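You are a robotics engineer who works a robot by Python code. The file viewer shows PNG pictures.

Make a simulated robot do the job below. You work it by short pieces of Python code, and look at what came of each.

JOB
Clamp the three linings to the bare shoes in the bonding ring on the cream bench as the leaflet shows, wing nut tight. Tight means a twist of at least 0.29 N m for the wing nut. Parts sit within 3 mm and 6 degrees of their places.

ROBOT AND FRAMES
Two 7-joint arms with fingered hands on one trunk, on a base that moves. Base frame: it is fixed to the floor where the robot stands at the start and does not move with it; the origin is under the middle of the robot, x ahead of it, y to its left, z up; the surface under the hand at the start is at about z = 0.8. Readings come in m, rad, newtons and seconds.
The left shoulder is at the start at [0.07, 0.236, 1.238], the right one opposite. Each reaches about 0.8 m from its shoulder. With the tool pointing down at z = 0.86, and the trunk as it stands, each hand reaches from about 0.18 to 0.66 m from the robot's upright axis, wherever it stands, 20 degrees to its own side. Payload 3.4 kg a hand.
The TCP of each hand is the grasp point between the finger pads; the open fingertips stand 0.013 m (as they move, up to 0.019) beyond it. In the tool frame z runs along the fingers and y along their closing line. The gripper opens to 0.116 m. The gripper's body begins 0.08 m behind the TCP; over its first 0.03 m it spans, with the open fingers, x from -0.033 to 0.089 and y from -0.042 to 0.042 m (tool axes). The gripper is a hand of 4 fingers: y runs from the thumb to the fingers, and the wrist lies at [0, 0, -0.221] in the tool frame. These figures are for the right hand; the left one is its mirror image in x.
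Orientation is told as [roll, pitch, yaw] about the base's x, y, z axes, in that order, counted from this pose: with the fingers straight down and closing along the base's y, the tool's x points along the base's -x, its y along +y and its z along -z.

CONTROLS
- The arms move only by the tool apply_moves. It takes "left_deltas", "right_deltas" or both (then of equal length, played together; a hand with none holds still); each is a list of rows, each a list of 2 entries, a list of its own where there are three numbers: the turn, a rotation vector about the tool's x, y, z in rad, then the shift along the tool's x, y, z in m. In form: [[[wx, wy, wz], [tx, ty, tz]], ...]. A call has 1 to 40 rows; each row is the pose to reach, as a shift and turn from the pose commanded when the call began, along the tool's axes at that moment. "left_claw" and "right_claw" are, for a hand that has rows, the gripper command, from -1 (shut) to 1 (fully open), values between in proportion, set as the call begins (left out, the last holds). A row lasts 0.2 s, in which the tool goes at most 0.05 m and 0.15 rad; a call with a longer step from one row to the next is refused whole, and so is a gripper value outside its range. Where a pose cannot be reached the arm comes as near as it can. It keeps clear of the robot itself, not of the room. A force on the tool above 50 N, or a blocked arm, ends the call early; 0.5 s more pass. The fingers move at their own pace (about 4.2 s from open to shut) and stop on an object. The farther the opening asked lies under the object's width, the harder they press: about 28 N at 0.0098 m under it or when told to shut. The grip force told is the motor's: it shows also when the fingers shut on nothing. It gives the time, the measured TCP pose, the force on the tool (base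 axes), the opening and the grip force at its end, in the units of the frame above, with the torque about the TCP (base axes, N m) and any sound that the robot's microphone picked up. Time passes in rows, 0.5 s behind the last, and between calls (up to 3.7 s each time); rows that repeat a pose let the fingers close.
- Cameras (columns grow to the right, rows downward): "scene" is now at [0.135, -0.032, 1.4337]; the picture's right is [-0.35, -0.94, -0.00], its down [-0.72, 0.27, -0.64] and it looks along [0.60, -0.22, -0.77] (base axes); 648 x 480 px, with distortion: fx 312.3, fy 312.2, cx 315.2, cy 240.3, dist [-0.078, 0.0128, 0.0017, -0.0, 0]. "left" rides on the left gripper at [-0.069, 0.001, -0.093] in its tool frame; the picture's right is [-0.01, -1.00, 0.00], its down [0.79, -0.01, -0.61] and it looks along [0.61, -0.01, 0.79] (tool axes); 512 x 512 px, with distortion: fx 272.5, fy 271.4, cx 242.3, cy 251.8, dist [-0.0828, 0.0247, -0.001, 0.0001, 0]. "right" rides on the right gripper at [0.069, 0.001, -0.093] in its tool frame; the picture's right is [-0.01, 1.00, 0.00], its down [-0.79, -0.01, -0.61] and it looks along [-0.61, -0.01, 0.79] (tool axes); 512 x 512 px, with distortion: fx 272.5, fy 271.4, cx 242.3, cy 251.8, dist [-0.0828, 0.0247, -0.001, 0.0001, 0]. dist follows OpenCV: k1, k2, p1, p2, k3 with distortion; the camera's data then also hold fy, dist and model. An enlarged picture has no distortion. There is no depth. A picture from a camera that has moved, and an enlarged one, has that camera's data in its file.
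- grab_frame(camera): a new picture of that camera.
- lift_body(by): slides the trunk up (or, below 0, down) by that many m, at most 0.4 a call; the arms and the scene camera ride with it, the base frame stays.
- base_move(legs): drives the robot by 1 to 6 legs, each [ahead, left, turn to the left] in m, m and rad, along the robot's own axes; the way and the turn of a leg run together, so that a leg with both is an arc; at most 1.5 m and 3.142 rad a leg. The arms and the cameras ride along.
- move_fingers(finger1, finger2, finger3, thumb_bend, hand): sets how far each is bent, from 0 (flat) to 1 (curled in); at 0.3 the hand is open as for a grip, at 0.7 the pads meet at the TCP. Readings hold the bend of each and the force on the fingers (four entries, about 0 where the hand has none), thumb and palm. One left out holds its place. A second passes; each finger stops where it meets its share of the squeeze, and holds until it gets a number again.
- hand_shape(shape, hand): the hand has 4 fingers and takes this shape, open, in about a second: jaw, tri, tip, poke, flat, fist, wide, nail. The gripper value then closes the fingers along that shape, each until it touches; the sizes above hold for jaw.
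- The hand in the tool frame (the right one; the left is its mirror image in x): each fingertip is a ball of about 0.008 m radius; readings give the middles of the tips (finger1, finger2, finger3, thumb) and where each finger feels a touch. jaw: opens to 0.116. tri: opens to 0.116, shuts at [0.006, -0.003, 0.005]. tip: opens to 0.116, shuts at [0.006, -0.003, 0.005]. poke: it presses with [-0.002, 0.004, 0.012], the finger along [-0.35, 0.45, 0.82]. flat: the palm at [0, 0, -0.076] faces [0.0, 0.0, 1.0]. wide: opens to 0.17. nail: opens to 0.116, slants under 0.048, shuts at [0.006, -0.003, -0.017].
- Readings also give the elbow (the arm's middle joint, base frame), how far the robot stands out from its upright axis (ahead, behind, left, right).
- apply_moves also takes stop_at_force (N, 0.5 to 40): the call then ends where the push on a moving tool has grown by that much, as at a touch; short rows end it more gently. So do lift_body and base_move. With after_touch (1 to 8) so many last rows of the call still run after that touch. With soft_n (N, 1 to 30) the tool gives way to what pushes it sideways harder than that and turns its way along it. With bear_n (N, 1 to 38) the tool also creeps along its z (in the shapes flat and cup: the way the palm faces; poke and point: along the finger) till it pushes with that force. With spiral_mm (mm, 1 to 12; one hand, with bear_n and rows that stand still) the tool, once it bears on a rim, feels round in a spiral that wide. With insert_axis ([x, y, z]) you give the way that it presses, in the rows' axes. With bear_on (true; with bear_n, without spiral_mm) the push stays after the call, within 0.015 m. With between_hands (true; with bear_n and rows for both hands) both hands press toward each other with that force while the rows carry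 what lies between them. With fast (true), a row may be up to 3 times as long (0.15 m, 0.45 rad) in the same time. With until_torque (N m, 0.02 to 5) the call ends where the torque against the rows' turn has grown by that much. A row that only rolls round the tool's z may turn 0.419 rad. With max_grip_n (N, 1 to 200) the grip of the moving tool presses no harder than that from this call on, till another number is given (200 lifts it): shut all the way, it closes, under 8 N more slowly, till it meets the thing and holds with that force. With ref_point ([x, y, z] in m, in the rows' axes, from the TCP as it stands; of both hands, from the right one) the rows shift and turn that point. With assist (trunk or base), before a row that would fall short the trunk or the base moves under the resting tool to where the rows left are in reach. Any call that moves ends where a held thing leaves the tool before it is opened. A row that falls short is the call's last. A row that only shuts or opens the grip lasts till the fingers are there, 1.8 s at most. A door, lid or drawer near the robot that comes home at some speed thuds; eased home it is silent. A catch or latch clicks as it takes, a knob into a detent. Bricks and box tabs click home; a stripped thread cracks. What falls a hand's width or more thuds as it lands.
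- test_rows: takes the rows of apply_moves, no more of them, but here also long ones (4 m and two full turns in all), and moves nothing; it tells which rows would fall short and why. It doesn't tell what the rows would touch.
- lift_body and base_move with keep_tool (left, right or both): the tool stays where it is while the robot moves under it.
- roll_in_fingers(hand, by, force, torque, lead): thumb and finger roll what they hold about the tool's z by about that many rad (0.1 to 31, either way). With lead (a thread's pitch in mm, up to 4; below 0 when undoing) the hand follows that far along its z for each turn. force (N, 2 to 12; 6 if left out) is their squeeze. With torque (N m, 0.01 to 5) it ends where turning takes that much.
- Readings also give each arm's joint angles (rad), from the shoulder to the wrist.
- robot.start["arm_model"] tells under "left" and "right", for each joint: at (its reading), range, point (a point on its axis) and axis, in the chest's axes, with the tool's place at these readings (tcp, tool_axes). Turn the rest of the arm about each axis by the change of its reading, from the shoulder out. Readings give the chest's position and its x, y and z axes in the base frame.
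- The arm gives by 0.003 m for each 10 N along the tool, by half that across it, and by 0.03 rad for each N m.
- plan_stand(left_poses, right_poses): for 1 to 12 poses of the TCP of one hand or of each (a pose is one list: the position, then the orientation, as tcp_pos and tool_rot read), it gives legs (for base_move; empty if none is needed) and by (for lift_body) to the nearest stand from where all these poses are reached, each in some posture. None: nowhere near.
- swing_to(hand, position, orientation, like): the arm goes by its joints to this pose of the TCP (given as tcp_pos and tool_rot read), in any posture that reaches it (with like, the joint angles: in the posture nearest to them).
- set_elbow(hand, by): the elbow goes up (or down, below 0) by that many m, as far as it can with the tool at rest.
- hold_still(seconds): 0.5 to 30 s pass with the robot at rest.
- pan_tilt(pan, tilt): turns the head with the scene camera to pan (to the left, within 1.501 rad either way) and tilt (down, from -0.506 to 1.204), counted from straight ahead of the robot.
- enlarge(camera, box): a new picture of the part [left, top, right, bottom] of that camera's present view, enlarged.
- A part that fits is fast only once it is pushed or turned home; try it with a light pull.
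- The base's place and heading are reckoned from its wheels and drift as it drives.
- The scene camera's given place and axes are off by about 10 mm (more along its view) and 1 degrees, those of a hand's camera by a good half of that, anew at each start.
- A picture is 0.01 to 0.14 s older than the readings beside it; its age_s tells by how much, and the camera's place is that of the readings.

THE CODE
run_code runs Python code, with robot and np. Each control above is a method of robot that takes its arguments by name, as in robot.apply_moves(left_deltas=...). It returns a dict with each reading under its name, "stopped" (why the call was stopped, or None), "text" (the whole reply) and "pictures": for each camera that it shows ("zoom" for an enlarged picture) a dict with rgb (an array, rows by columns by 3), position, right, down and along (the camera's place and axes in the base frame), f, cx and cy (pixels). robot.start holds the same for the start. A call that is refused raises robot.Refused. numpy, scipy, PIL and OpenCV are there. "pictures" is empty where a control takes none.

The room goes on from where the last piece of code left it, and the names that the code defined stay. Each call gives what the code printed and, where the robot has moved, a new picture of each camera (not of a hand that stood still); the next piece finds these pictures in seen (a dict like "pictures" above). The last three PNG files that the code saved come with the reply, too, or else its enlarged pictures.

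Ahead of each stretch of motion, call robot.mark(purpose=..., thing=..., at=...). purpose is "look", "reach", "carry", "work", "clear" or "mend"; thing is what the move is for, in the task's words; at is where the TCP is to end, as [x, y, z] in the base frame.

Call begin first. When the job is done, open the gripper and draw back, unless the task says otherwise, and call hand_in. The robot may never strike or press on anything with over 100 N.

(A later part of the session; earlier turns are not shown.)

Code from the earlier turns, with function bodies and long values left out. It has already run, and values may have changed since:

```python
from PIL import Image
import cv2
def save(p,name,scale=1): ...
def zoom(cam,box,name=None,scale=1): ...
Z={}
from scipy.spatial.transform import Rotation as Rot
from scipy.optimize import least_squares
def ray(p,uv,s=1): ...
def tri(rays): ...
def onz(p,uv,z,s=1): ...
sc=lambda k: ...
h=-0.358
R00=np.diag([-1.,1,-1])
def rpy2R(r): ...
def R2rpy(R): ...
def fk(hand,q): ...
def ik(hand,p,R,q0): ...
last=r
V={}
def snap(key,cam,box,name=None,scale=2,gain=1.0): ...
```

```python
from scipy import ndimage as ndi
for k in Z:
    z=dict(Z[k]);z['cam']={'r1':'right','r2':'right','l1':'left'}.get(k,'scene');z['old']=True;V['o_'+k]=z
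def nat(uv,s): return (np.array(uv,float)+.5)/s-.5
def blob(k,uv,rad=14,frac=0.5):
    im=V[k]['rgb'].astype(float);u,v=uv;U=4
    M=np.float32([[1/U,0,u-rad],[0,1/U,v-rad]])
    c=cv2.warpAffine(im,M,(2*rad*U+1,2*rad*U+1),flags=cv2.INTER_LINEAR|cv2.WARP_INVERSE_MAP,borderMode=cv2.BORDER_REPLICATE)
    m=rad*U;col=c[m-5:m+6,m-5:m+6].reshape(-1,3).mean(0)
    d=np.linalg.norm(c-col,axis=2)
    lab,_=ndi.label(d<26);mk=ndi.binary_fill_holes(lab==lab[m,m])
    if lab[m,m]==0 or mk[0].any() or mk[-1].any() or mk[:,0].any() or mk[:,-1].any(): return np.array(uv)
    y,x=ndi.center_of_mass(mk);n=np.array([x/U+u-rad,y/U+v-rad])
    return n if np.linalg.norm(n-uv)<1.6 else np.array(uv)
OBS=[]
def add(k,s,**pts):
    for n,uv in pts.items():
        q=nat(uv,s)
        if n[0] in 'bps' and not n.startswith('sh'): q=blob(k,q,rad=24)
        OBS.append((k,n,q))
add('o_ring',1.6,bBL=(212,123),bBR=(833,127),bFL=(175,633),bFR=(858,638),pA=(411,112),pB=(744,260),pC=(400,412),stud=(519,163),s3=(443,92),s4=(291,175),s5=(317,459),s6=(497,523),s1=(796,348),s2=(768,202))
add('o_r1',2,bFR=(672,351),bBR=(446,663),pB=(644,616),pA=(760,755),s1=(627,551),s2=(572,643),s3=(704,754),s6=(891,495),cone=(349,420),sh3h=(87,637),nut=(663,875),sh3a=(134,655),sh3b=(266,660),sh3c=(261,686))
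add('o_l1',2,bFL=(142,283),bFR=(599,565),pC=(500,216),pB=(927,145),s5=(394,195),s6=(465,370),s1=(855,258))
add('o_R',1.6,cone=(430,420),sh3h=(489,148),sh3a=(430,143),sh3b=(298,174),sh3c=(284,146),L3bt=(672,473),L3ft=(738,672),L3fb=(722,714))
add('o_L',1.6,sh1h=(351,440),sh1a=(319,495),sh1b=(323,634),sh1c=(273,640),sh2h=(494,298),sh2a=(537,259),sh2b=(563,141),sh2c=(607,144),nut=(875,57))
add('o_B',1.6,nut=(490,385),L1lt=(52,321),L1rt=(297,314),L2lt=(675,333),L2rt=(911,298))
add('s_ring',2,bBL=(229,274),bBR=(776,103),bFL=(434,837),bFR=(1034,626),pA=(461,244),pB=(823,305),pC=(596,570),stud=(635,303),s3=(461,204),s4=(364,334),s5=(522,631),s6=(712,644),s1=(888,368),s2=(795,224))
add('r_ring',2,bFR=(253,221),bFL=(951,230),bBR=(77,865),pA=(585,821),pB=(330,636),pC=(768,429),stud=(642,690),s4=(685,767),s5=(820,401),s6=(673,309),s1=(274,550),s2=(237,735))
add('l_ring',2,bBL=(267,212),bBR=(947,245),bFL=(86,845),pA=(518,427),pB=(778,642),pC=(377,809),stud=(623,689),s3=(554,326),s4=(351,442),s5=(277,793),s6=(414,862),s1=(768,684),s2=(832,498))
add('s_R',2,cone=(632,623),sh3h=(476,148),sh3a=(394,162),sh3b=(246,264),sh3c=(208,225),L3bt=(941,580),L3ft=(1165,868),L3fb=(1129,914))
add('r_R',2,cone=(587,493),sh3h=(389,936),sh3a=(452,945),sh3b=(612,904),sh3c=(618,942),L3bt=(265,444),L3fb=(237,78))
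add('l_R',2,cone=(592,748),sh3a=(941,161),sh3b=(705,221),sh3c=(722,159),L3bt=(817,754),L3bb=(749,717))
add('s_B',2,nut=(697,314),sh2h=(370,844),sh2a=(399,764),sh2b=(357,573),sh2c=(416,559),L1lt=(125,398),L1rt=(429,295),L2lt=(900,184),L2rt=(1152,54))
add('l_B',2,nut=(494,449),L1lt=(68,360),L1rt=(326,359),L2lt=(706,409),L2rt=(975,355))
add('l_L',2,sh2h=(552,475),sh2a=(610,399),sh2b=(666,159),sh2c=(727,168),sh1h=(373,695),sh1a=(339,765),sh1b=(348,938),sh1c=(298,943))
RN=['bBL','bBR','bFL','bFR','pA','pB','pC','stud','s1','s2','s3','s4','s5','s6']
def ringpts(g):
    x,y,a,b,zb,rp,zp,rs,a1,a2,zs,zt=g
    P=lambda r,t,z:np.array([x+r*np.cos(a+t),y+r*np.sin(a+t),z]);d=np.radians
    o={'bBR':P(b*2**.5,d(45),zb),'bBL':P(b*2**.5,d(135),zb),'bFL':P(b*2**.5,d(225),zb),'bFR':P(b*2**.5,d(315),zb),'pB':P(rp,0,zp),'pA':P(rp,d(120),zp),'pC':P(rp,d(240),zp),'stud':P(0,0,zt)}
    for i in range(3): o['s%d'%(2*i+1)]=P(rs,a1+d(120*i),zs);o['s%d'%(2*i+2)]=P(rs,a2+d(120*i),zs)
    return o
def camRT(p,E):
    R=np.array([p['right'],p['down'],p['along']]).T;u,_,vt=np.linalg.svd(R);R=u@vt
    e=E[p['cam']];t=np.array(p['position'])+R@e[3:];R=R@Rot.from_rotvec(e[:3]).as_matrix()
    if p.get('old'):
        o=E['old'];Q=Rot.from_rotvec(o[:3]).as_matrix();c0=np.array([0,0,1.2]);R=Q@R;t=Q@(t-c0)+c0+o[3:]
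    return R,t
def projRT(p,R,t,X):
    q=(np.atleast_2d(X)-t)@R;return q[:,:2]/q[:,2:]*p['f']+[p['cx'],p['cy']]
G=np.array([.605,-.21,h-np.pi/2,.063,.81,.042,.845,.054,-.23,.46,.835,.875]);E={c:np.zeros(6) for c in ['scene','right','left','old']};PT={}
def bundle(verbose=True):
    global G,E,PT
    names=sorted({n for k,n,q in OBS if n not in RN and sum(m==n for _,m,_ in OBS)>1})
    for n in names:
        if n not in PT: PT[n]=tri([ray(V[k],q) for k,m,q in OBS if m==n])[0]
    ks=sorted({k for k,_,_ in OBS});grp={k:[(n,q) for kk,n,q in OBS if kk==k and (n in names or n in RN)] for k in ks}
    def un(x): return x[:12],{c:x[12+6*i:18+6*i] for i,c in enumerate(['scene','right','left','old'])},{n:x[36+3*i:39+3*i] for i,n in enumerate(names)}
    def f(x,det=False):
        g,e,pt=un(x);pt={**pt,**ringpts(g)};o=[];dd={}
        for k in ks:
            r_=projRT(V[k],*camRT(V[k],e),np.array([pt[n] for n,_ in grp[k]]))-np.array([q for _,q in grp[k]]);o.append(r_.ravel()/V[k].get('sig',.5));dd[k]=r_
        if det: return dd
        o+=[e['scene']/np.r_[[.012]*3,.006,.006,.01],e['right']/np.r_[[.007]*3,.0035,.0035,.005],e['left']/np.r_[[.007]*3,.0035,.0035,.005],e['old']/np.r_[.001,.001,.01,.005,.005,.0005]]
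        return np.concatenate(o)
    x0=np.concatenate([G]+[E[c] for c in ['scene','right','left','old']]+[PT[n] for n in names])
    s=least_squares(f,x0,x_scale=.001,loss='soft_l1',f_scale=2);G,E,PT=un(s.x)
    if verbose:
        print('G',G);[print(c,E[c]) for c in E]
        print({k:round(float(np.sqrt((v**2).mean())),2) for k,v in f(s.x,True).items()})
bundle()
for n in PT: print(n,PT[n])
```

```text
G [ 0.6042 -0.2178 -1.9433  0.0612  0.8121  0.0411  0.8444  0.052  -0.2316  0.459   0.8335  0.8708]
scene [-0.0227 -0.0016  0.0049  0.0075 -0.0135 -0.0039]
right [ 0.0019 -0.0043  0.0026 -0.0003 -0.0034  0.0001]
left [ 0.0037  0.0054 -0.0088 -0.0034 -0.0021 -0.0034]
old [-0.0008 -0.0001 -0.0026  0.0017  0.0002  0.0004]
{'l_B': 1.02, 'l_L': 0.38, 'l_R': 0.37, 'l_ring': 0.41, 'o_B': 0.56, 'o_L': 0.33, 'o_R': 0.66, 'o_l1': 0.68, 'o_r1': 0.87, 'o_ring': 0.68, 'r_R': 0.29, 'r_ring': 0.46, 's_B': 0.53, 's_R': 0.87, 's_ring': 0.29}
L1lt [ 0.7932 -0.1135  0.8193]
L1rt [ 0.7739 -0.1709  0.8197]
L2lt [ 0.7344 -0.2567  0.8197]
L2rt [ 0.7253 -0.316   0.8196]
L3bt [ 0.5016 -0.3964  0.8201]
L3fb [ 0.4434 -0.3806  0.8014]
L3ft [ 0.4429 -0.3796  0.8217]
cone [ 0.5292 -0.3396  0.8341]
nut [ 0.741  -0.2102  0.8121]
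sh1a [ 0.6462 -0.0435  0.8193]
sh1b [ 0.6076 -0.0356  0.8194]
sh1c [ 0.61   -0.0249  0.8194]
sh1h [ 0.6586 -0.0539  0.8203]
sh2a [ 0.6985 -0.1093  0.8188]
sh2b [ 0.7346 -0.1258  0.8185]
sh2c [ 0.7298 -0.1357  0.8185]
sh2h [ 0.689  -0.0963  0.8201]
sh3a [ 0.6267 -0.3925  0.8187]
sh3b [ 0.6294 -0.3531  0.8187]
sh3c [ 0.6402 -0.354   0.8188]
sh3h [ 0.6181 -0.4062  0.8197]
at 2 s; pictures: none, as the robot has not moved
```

```python
def cam(k):
    p=V[k];R,t=camRT(p,E);return dict(p,position=t,right=R[:,0],down=R[:,1],along=R[:,2])
def proj(k,X): return projRT(V[k],*camRT(V[k],E),X)
def Rz(a): return Rot.from_euler('z',a).as_matrix()
def W2B(p): return (np.array(p,float)/1000)@Rz(G[2]).T+[G[0],G[1],0.8]
def B2W(p): return ((np.array(p,float)-[G[0],G[1],0.8])@Rz(G[2]))*1000
def pz(k,uv,z,s=2): return B2W(onz(cam(k),uv,0.8+z/1000,s))
def circ(c,r,z,a0=0,a1=360,n=90):
    a=np.radians(np.linspace(a0,a1,n));return np.c_[c[0]+r*np.cos(a),c[1]+r*np.sin(a),np.full(n,z)]
def overlay(k,curves,name,s=2,gain=1.0):
    im=np.array(Image.fromarray(np.clip(V[k]['rgb']*gain,0,255).astype(np.uint8)).resize((int(V[k]['rgb'].shape[1]*s),int(V[k]['rgb'].shape[0]*s)),Image.LANCZOS))
    cols=[(255,0,0),(0,255,0),(0,255,255),(255,0,255),(255,255,0)]
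    for i,c in enumerate(curves):
        for q in (proj(k,W2B(np.atleast_2d(c)))+.5)*s-.5:
            if abs(q).max()<5000: cv2.circle(im,(int(round(q[0]*16)),int(round(q[1]*16))),16,cols[i%5],-1,cv2.LINE_AA,4)
    Image.fromarray(im).save(name)
def rect(k,o,ex,ey,w,hh,S=8):
    u,v=np.meshgrid((np.arange(w*S)-w*S/2)/S,(hh*S/2-np.arange(hh*S))/S)
    P=np.array(o,float)+u.reshape(-1,1)*np.array(ex)+v.reshape(-1,1)*np.array(ey)
    q=proj(k,W2B(P)).astype(np.float32).reshape(hh*S,w*S,2)
    return cv2.remap(V[k]['rgb'],q[...,0],q[...,1],cv2.INTER_CUBIC)
for n in PT: print(n,B2W(PT[n]).round(1))
PIN={n:41.1*np.array([np.cos(np.radians(a)),np.sin(np.radians(a))]) for n,a in [('B',0),('A',120),('C',240)]}
cs=[circ((0,0),53,30),circ((0,0),53,20),circ((0,0),62,30),circ((0,0),5,20,n=24),circ((0,0),5,48,n=24)]+[circ(PIN[n],3.5,20,n=20) for n in PIN]
overlay('o_ring',cs,'a.png',2,1.5)
nw=B2W(PT['nut']);a1=pz('l_B',(415,496),22);a2=pz('l_B',(600,410),22);print(a1,a2);d=(a2-a1)/np.linalg.norm(a2-a1);print(np.degrees(np.arctan2(d[1],d[0])))
save(np.vstack([rect(k,[nw[0],nw[1],10],d,[0,0,1],70,40,14) for k in ['o_B','o_r1']]),'b.png')
cw=B2W(PT['cone']);overlay('o_R',[circ(cw,24.5,34),circ(cw,25.3,33),circ(cw,25.3,14),circ(cw,19,0),circ(cw,5.5,34,n=20)],'c.png')
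for k,uv in [('s_B',(200,292)),('s_B',(900,80)),('l_B',(200,198)),('l_B',(800,228))]: print('leaflet',pz(k,uv,1))
```

```text
L1lt [-165.9  138.1   19.3]
L1rt [-105.4  141.    19.7]
L2lt [-11.2 135.3  19.7]
L2rt [ 47.4 148.5  19.6]
L3bt [203.7 -30.6  20.1]
L3fb [210.2 -90.6   1.4]
L3ft [209.4 -91.4  21.7]
cone [140.8 -25.5  34.1]
nut [-56.8 124.6  12.1]
sh1a [-177.6  -24.3   19.3]
sh1b [-170.9  -63.2   19.4]
sh1c [-181.8  -64.9   19.4]
sh1h [-172.4   -9.    20.3]
sh2a [-135.3   48.4   18.8]
sh2b [-133.2   87.9   18.5]
sh2c [-122.1   87.1   18.5]
sh2h [-144.    34.7   20.1]
sh3a [154.5  84.5  18.7]
sh3b [116.8  72.6  18.7]
sh3c [113.7  83.   18.8]
sh3h [170.4  81.5  19.7]
[-76.6064 114.8284  22.    ] [-37.5989 134.1204  22.    ]
26.315664438114442
leaflet [-147.2482  168.621     1.    ]
leaflet [  1.1876 171.4047   1.    ]
leaflet [-138.0126  169.9548    1.    ]
leaflet [  5.8601 170.8482   1.    ]
at 2 s; pictures: a.png, b.png, c.png
```

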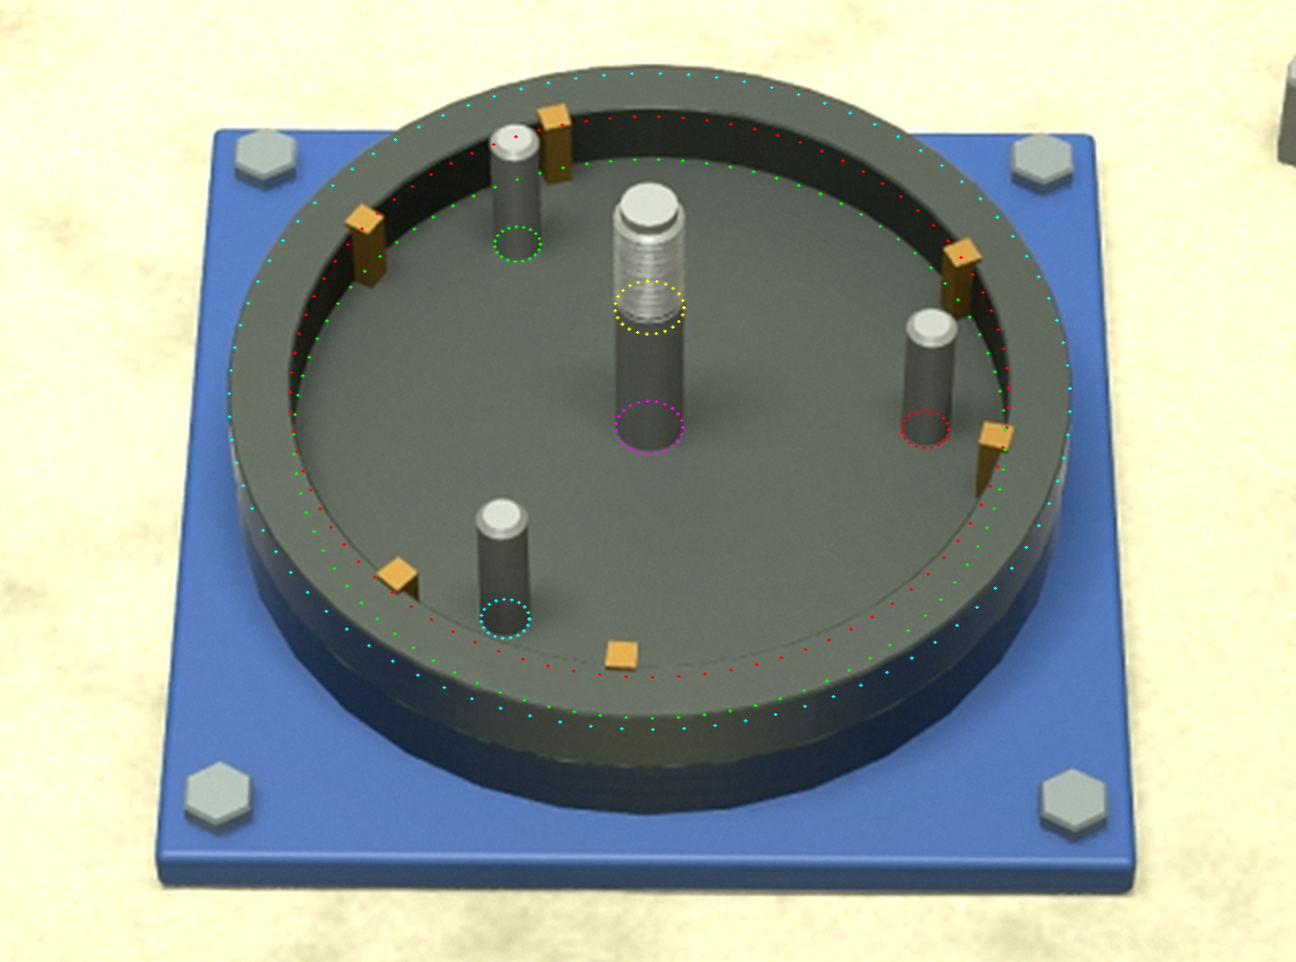

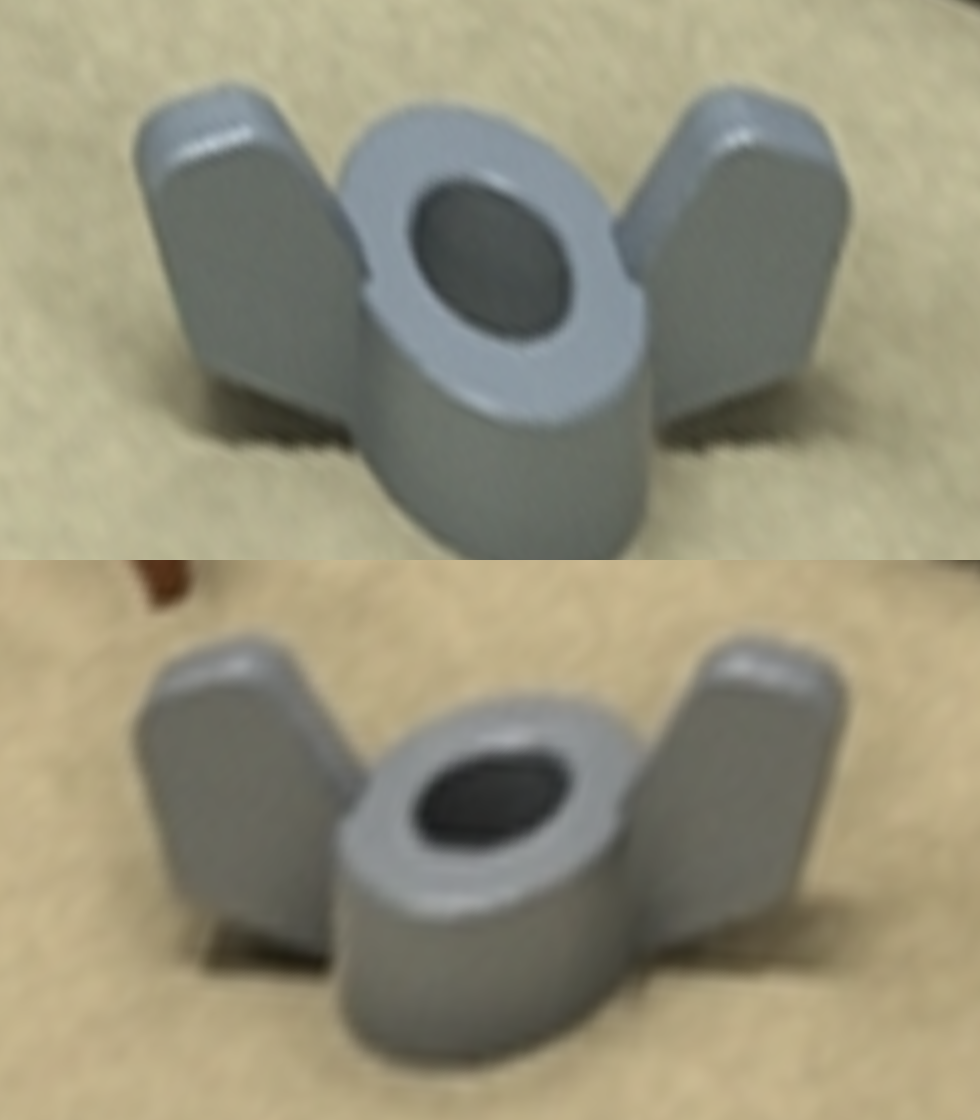

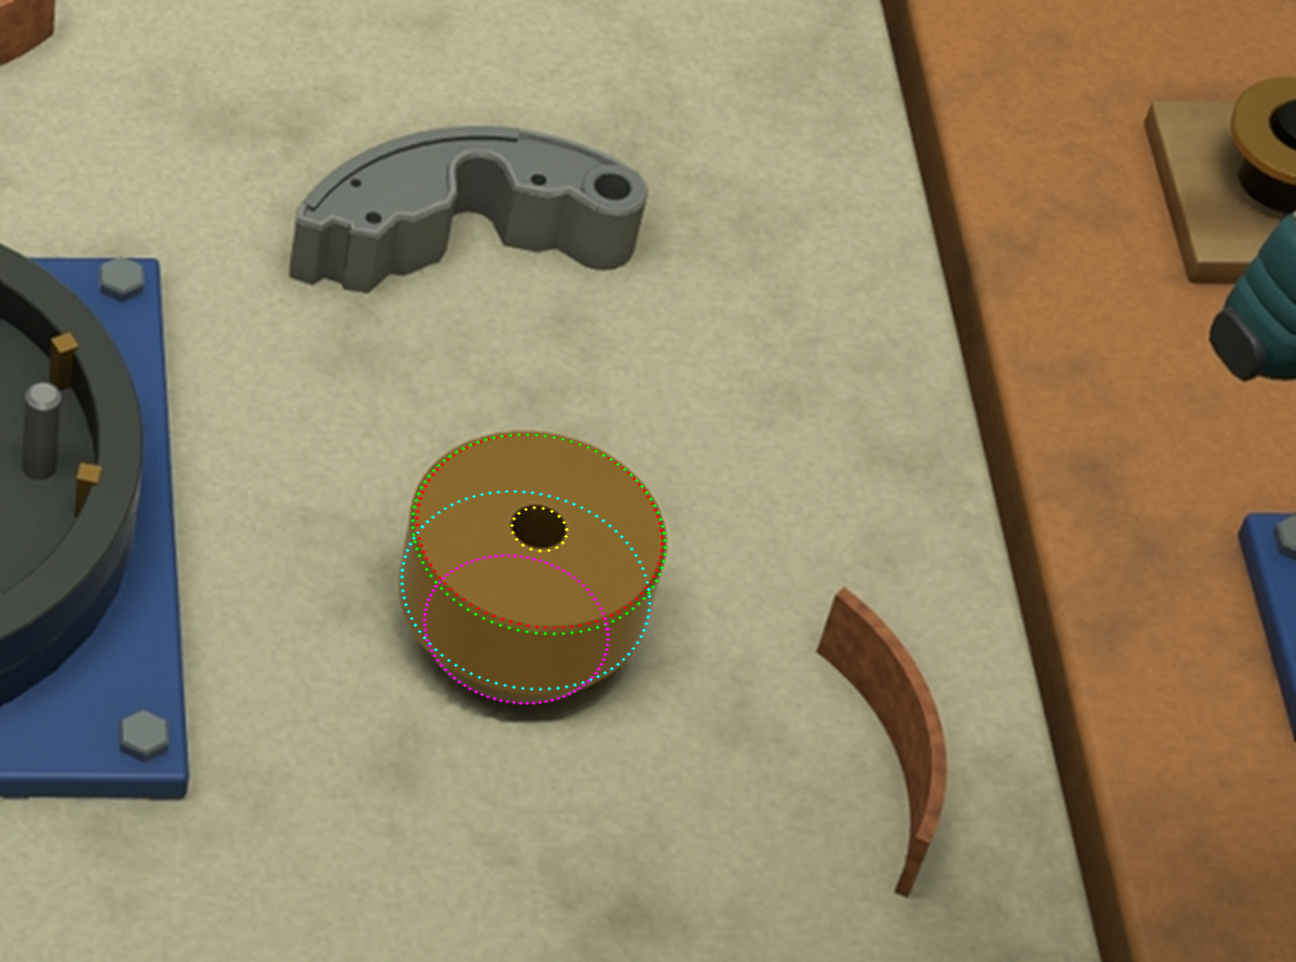

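```python
def show(r):
    global last;last=r
    print('stopped:',r['stopped'],'| t',r['time'])
    print('tcpW',B2W(r['right_tcp_pos']).round(1),'rot',r['right_tool_rot'],'psi',round(np.degrees(r['right_tool_rot'][2]-G[2]-np.pi/2)%360,1))
    skip=('left_','time','right_tcp_pos','right_tool_rot','trunk','robot x','stands','chest','head')
    print('\n'.join(l for l in r['text'].split('\n') if not l.startswith(skip)))
robot.mark(purpose='reach',thing='lining',at=W2B([213,-60,22]).tolist())
show(robot.hand_shape(shape='tri',hand='right'))
```

```text
stopped: None | t 3.2
tcpW [210.4 -32.6 261.3] rot [0.002, 0.003, -0.349] psi 1.3
right_contact_force: [1.2, -0.3, -0.1]
right_wrist_torque: [-0.02, -0.01, 0.0]
right_opening: 0.116
right_grasp_force: 0.0
right_shape: tri
right_bend: [0.3, 0.3, 0.3, 0.3]
right_finger forces: [0.0, 0.0, 0.0, 0.1, 0.1, 0.0]
right_fingertips: [[0.0196, 0.065, 0.0053], [-0.0189, 0.0661, 0.0049], [-0.0189, -0.0661, 0.0049], [0.0193, -0.0663, 0.0049]]
right_joint angles: [0.4, 1.834, -0.374, 2.103, -1.34, 1.482, 1.991]
right_elbow: [0.191, -0.3953, 1.3056]
at 3 s; pictures: scene, left
```

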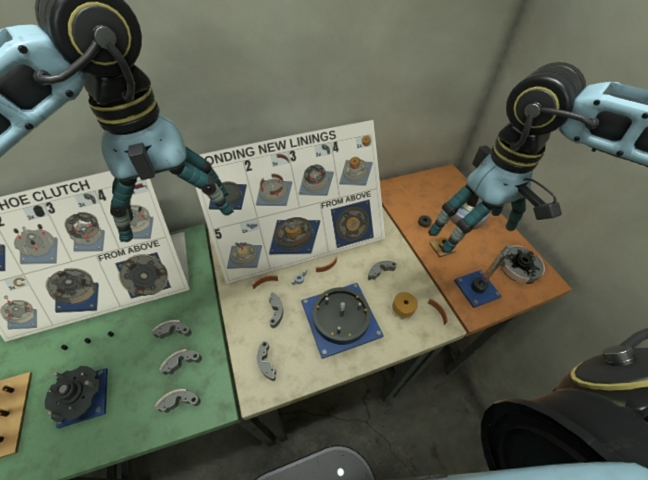

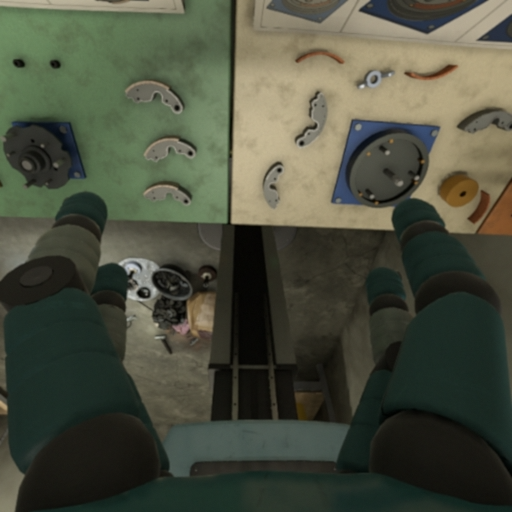

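```python
def psiR(ps): return Rz(G[2]+np.pi/2+np.radians(ps))@R00
def cur(hand='right'): return np.array(last[hand+'_tcp_pos']),rpy2R(last[hand+'_tool_rot'])
def curpsi(hand='right'):
    ps=np.degrees(last[hand+'_tool_rot'][2]-G[2]-np.pi/2)
    if hand=='right':
        ref=np.degrees(2.3-last['right_joint angles'][6]); ps=ref+(ps-ref+180)%360-180
    return ps
def chaikin(P,n=4,rmax=0.03):
    out=[P[0]]
    for i in range(1,len(P)-1):
        a,b,c=P[i-1],P[i],P[i+1];la,lc=np.linalg.norm(a-b),np.linalg.norm(c-b)
        p0=b+(a-b)*min(.5,rmax/max(la,1e-9));p2=b+(c-b)*min(.5,rmax/max(lc,1e-9))
        out+=[(1-t)**2*p0+2*t*(1-t)*b+t*t*p2 for t in np.linspace(0,1,9)]
    return np.array(out+[P[-1]])
def mkrows(wps,psi=None,hand='right',n=None,step=0.028,rstep=0.11,s0=0.0,s1=1.0,Rt=None):
    p0,R0_=cur(hand);P=chaikin([p0]+[W2B(w) for w in wps]);L=np.r_[0,np.cumsum(np.linalg.norm(np.diff(P,axis=0),axis=1))]
    ps0=curpsi(hand);psi=ps0 if psi is None else psi;dps=np.radians(psi-ps0)
    R1=psiR(psi) if Rt is None else Rt
    res=Rot.from_matrix((Rz(dps)@R0_).T@R1).as_rotvec()
    n=n or int(max(3,np.ceil(L[-1]/step)+1,np.ceil(abs(dps)/rstep)))
    while True:
        t=np.arange(1,n+1)/n;s=0.35*t+0.65*(3*t*t-2*t**3);u=np.clip((t-s0)/(s1-s0),0,1);u=.7*u+.3*(3*u*u-2*u**3)
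        if np.diff(np.r_[0,u]).max()*(abs(dps)+np.linalg.norm(res))<.147 and np.diff(np.r_[0,s]).max()*L[-1]<.048: break
        n+=1
    rows=[]
    for si,ui in zip(s,u):
        p=np.array([np.interp(si*L[-1],L,P[:,j]) for j in range(3)]);R=Rz(dps*ui)@R0_@Rot.from_rotvec(res*ui).as_matrix()
        rows.append([Rot.from_matrix(R0_.T@R).as_rotvec().tolist(),(R0_.T@(p-p0)).tolist()])
    return rows
claw=lambda mm: float(2*mm/116-1)
def lin_curves(c,phi,z0=0,hh=19.5,Ri=49.7,Ro=52.7,ha=36.4):
    return [np.vstack([circ(c,Ri,z0+hh,phi-ha,phi+ha,30),circ(c,Ro,z0+hh,phi-ha,phi+ha,30)]),np.vstack([circ(c,Ri,z0,phi-ha,phi+ha,30),circ(c,Ro,z0,phi-ha,phi+ha,30)])]
U=lambda a:np.array([np.cos(np.radians(a)),np.sin(np.radians(a))])
LIN={}
for n,a,b in [(1,'L1rt','L1lt'),(2,'L2lt','L2rt'),(3,'L3ft','L3bt')]:
    a,b=B2W(PT[a])[:2],B2W(PT[b])[:2];d=b-a;phi=(np.degrees(np.arctan2(d[1],d[0]))-90)%360;LIN[n]=((a+b)/2-41.2*U(phi),phi);print(n,LIN[n],np.linalg.norm(d))
overlay('s_B',lin_curves(*LIN[1])+lin_curves(*LIN[2]),'a.png');overlay('l_R',lin_curves(*LIN[3]),'b.png');overlay('r_R',lin_curves(*LIN[3]),'c.png')
g3=LIN[3][0]+47.2*U(LIN[3][1])
lr=mkrows([[-340,20,170]],90,'left');rr=mkrows([[*g3,55]],LIN[3][1],n=len(lr));print(len(lr),len(rr))
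print(robot.test_rows(left_deltas=lr,right_deltas=rr)['text'])
```

```text
1 (array([-133.6844,   98.3968]), np.float64(92.75085595151285)) 60.55600064627361
2 (array([  9.1031, 182.131 ]), np.float64(282.6635838505871)) 60.08011747180672
3 (array([165.5457, -64.9075]), np.float64(5.422956195770908)) 61.04779968914971
15 15
every row is in reach
left fingertips at the last pose, as now bent (base frame): [[0.692, 0.135, 0.966], [0.678, 0.1, 0.966], [0.801, 0.052, 0.967], [0.815, 0.087, 0.967]]
right fingertips at the last pose, as now bent (base frame): [[0.469, -0.325, 0.851], [0.505, -0.335, 0.851], [0.469, -0.462, 0.851], [0.433, -0.452, 0.851]]
at 3 s; pictures: scene, a.png, b.png, c.png
```

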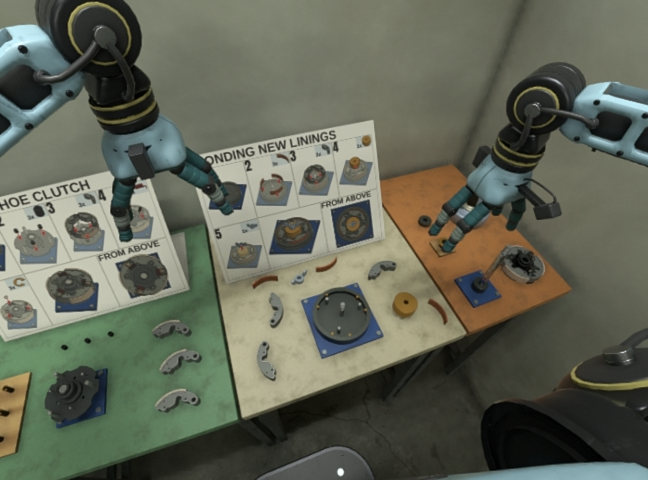

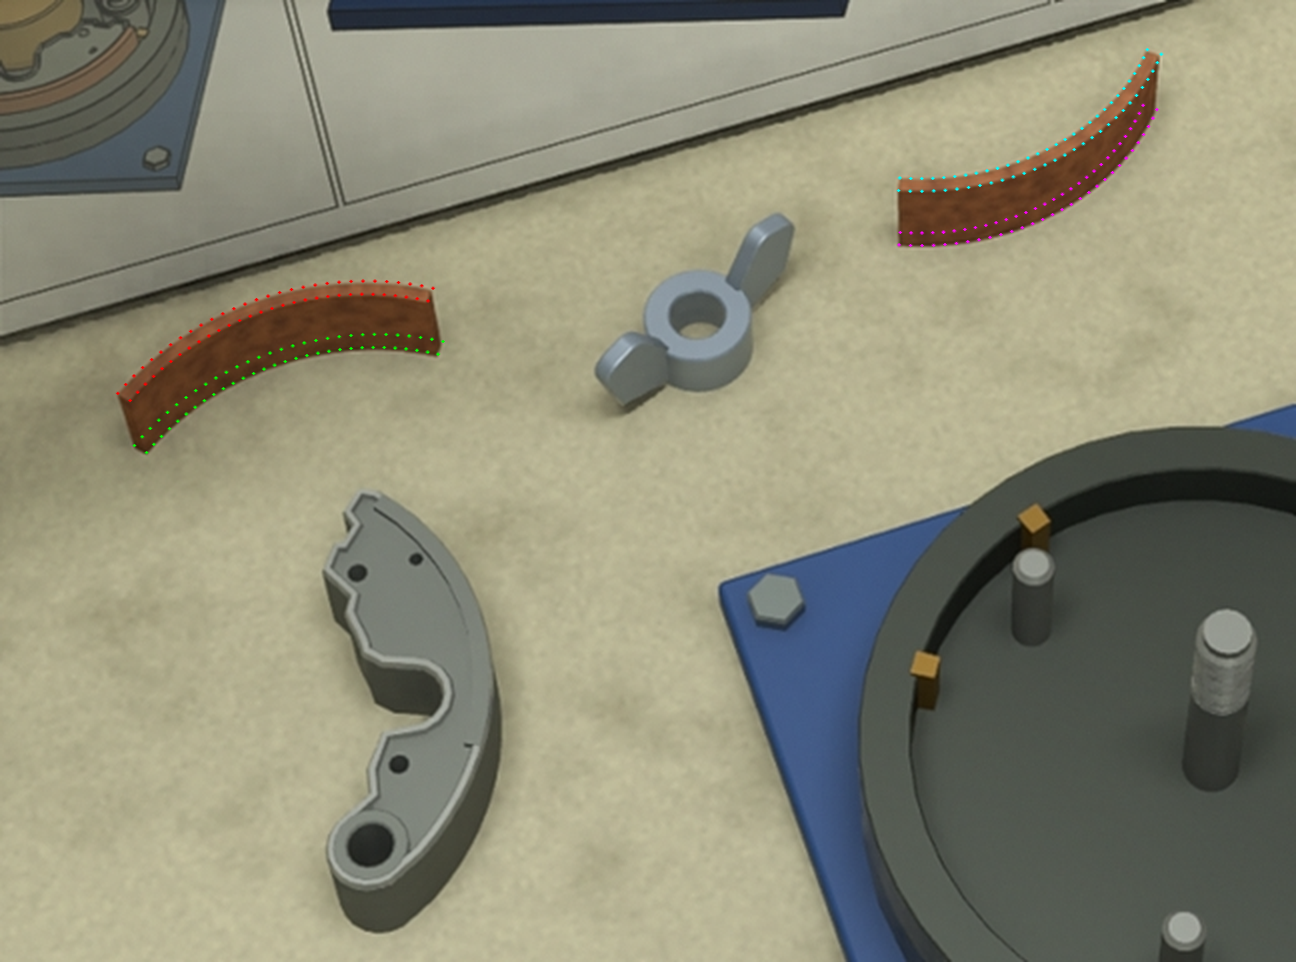

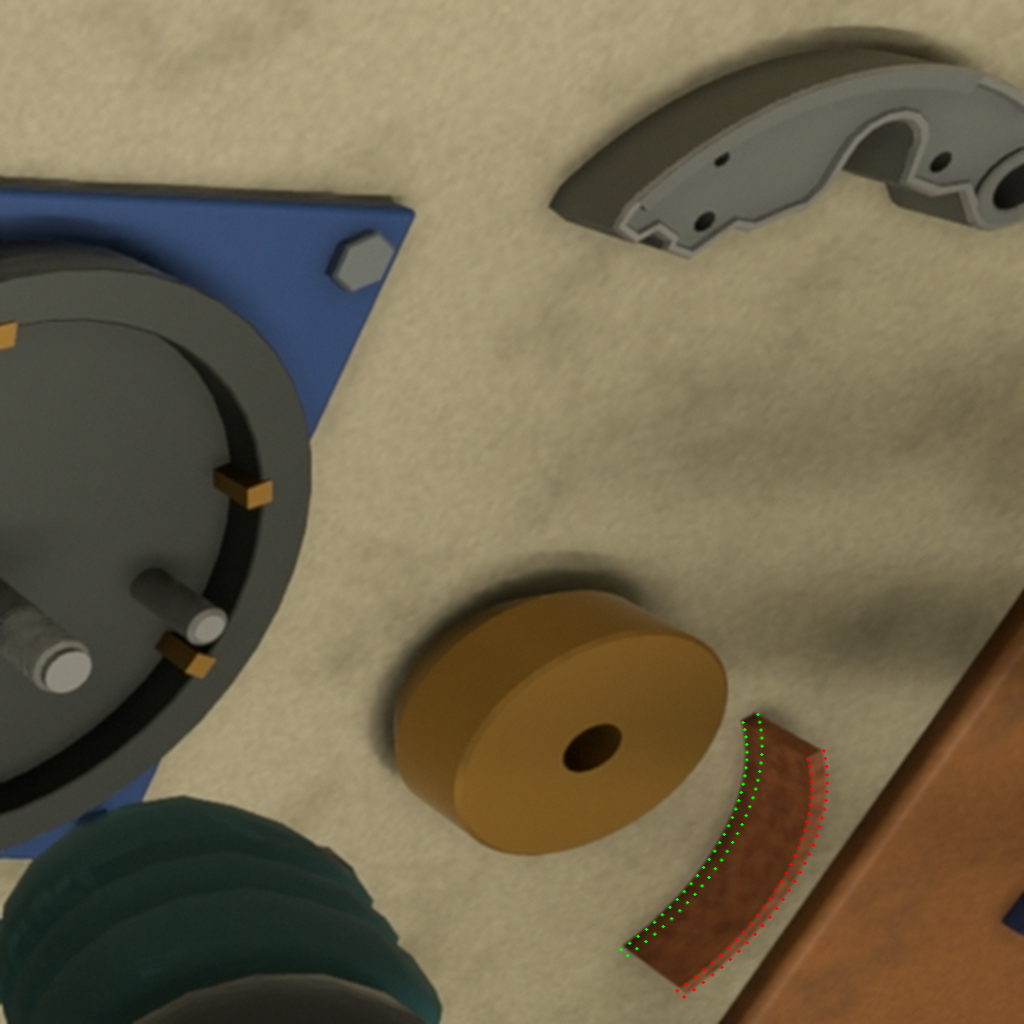

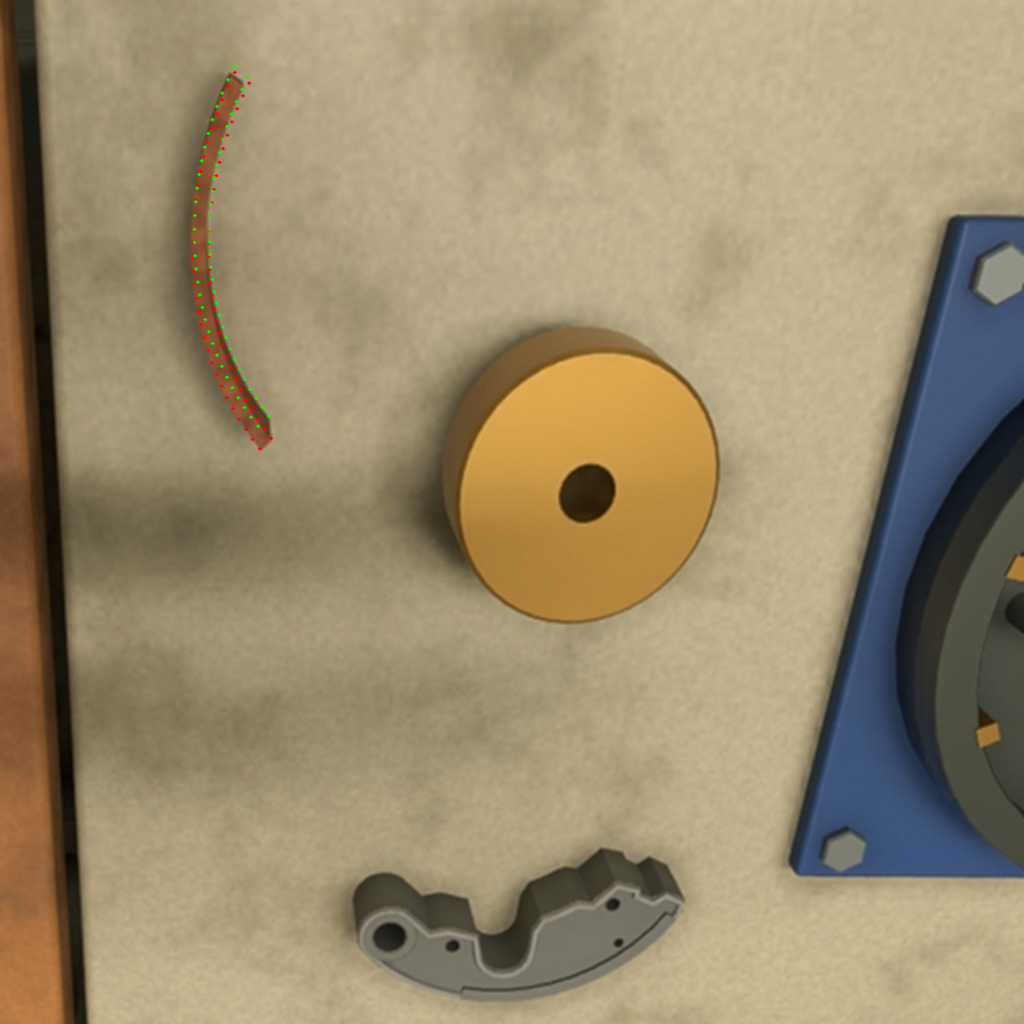

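```python
robot.mark(purpose='reach',thing='first lining',at=W2B([*g3,21]).tolist())
show(robot.apply_moves(left_deltas=lr,right_deltas=rr,right_claw=claw(24)));print(g3,LIN[3][1],B2W(last['left_tcp_pos']))
```

```text
stopped: None | t 7.5
tcpW [214.6 -61.3  55. ] rot [0.002, 0.001, -0.277] psi 5.5
right_contact_force: [0.1, -0.4, -0.3]
right_wrist_torque: [-0.01, 0.02, 0.01]
right_opening: 0.0236
right_grasp_force: 0.1
right_shape: tri
right_bend: [0.62, 0.62, 0.62, 0.61]
right_finger forces: [0.1, 0.0, 0.1, 0.0, 0.0, 0.0]
right_fingertips: [[0.0188, 0.0196, 0.005], [-0.0188, 0.0196, 0.0049], [-0.0194, -0.0197, 0.0043], [0.0189, -0.0203, 0.0038]]
right_joint angles: [0.152, 1.628, -0.731, 2.049, -1.808, 1.031, 2.018]
right_elbow: [0.2082, -0.4096, 1.2391]
left joints allow a turn about the tool's z of: [4.014, -1.745]
right joints allow a turn about the tool's z of: [0.873, -4.887]
[212.5344 -60.4468] 5.422956195770908 [-339.8448   20.1663  171.3   ]
at 8 s; pictures: scene, right, left
```

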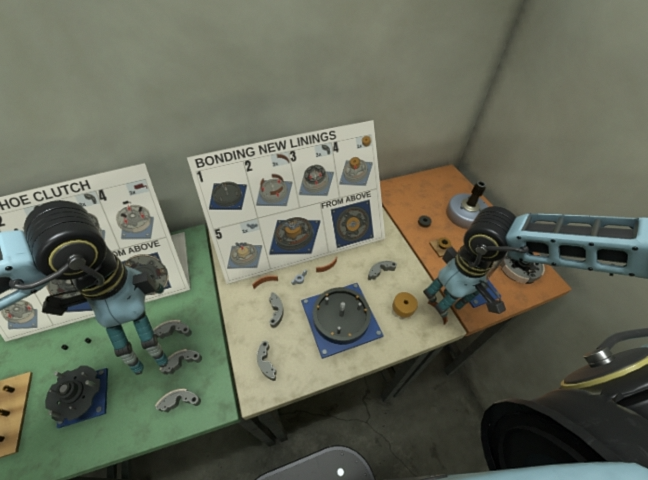

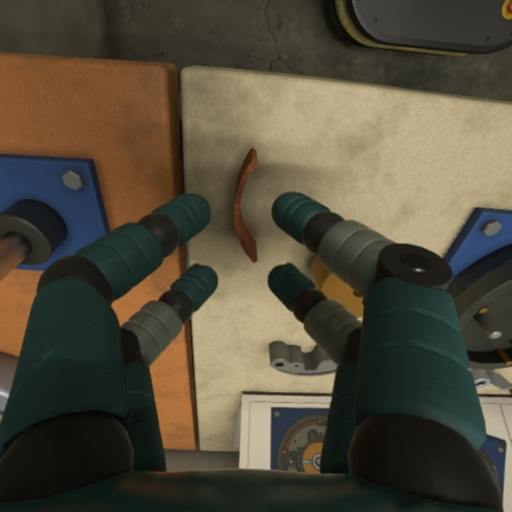

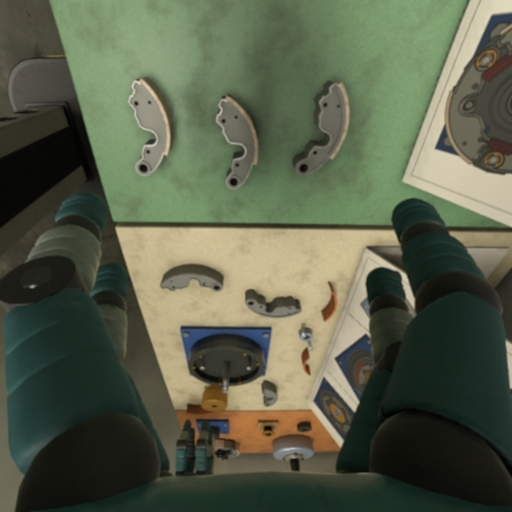

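```python
snap('r1a','right',[160,130,340,310],'a.png')
snap('s1a','scene',[405,262,485,338],'b.png')
snap('l1a','left',[165,318,285,455],'c.png');
```

```text
at 8 s; pictures: a.png, b.png, c.png
```

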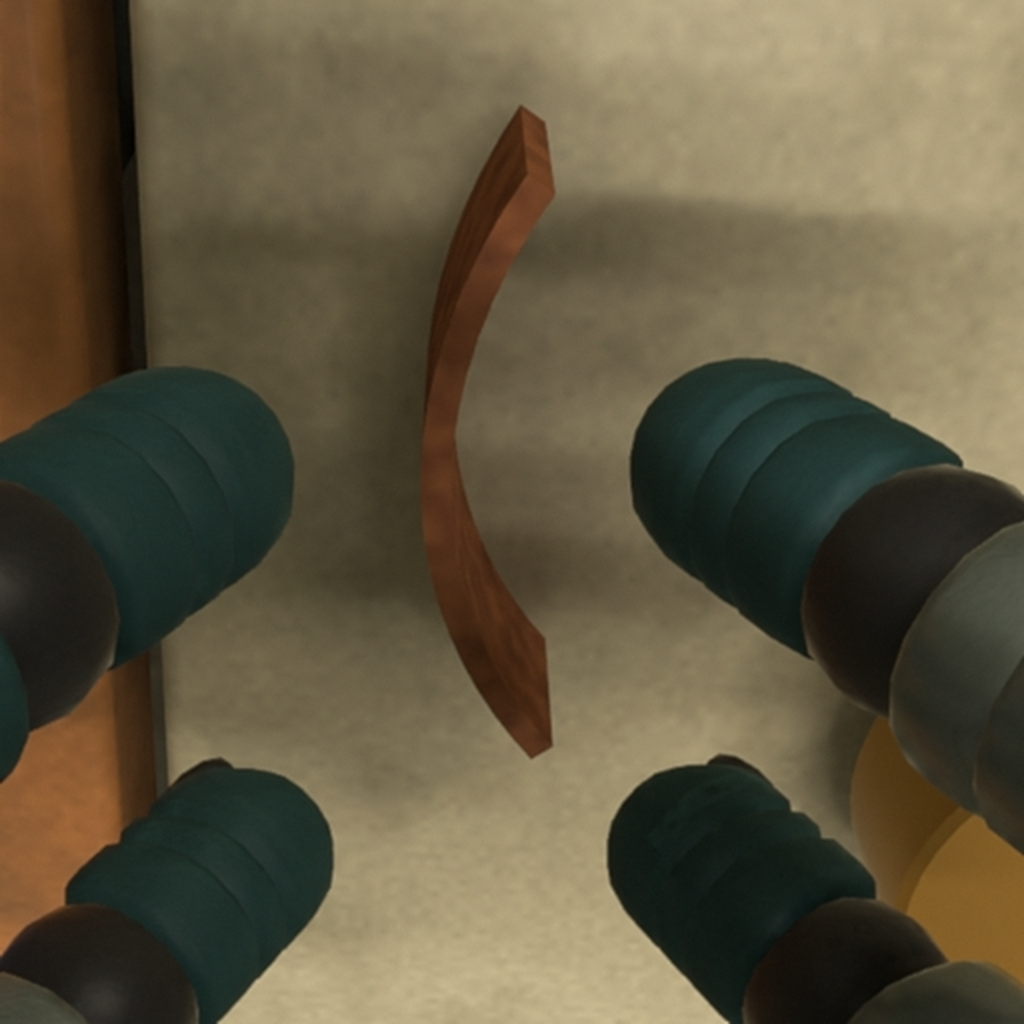

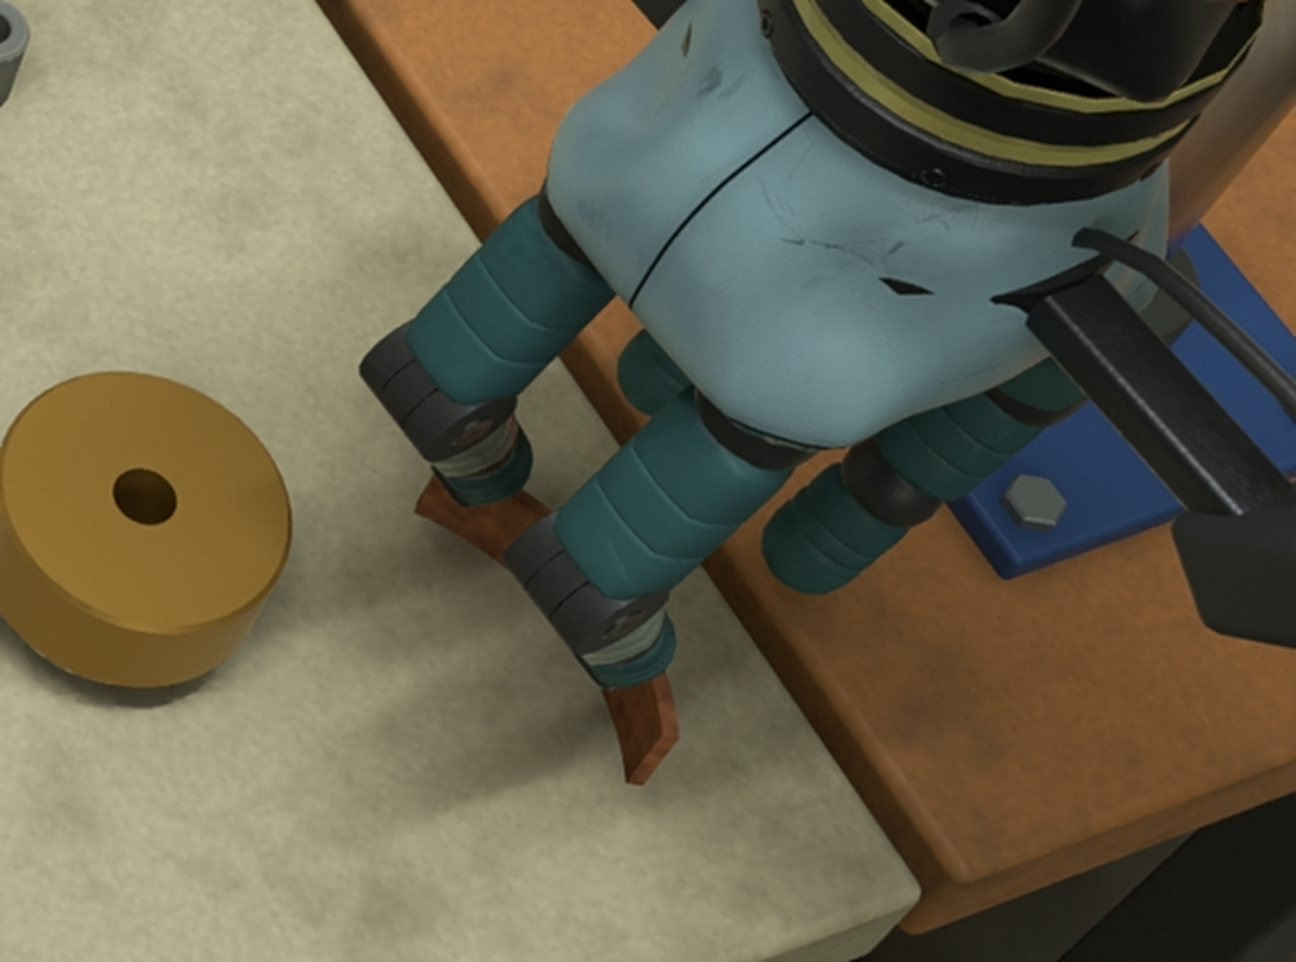

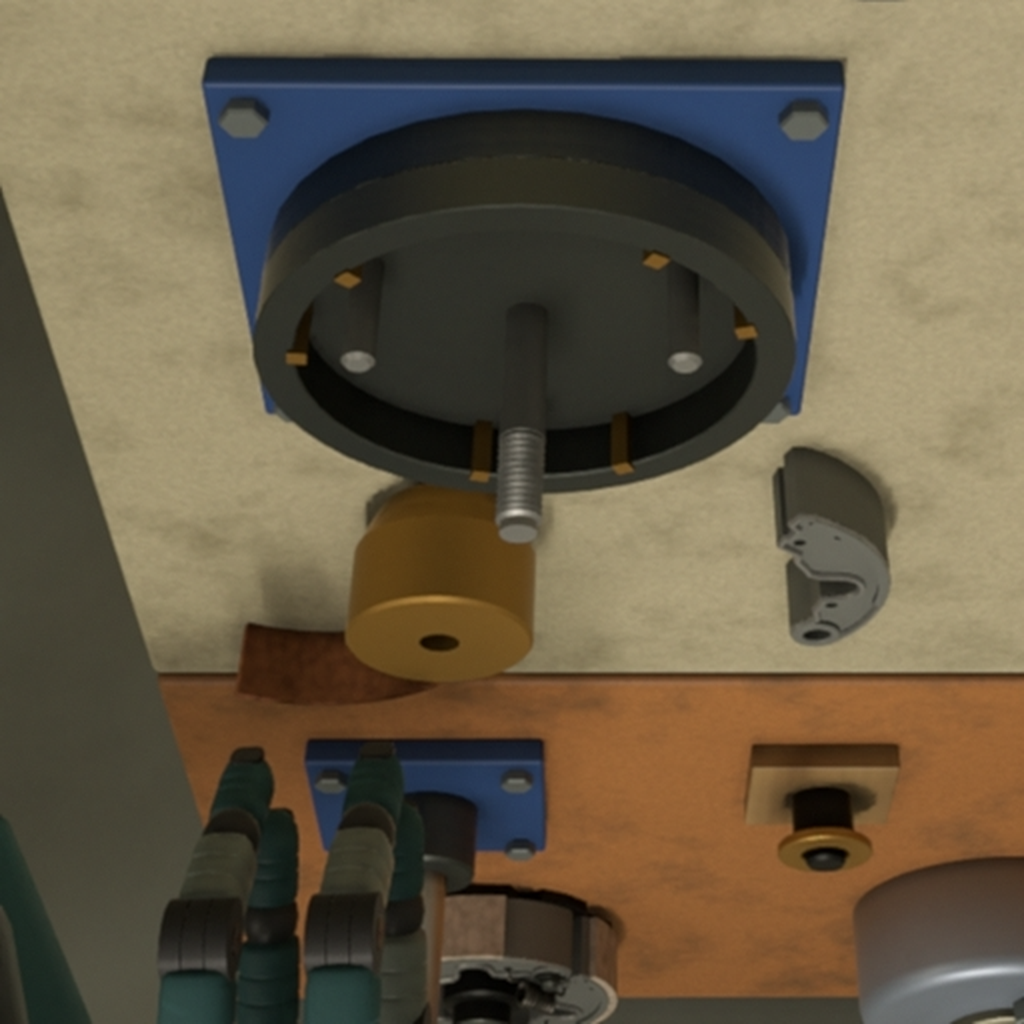

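```python
snap('r1b','right',[400,200,512,380],'a.png')
snap('r1c','right',[255,310,345,400],'b.png')
snap('l1b','left',[160,390,246,476],'c.png');
```

```text
at 8 s; pictures: a.png, b.png, c.png
```

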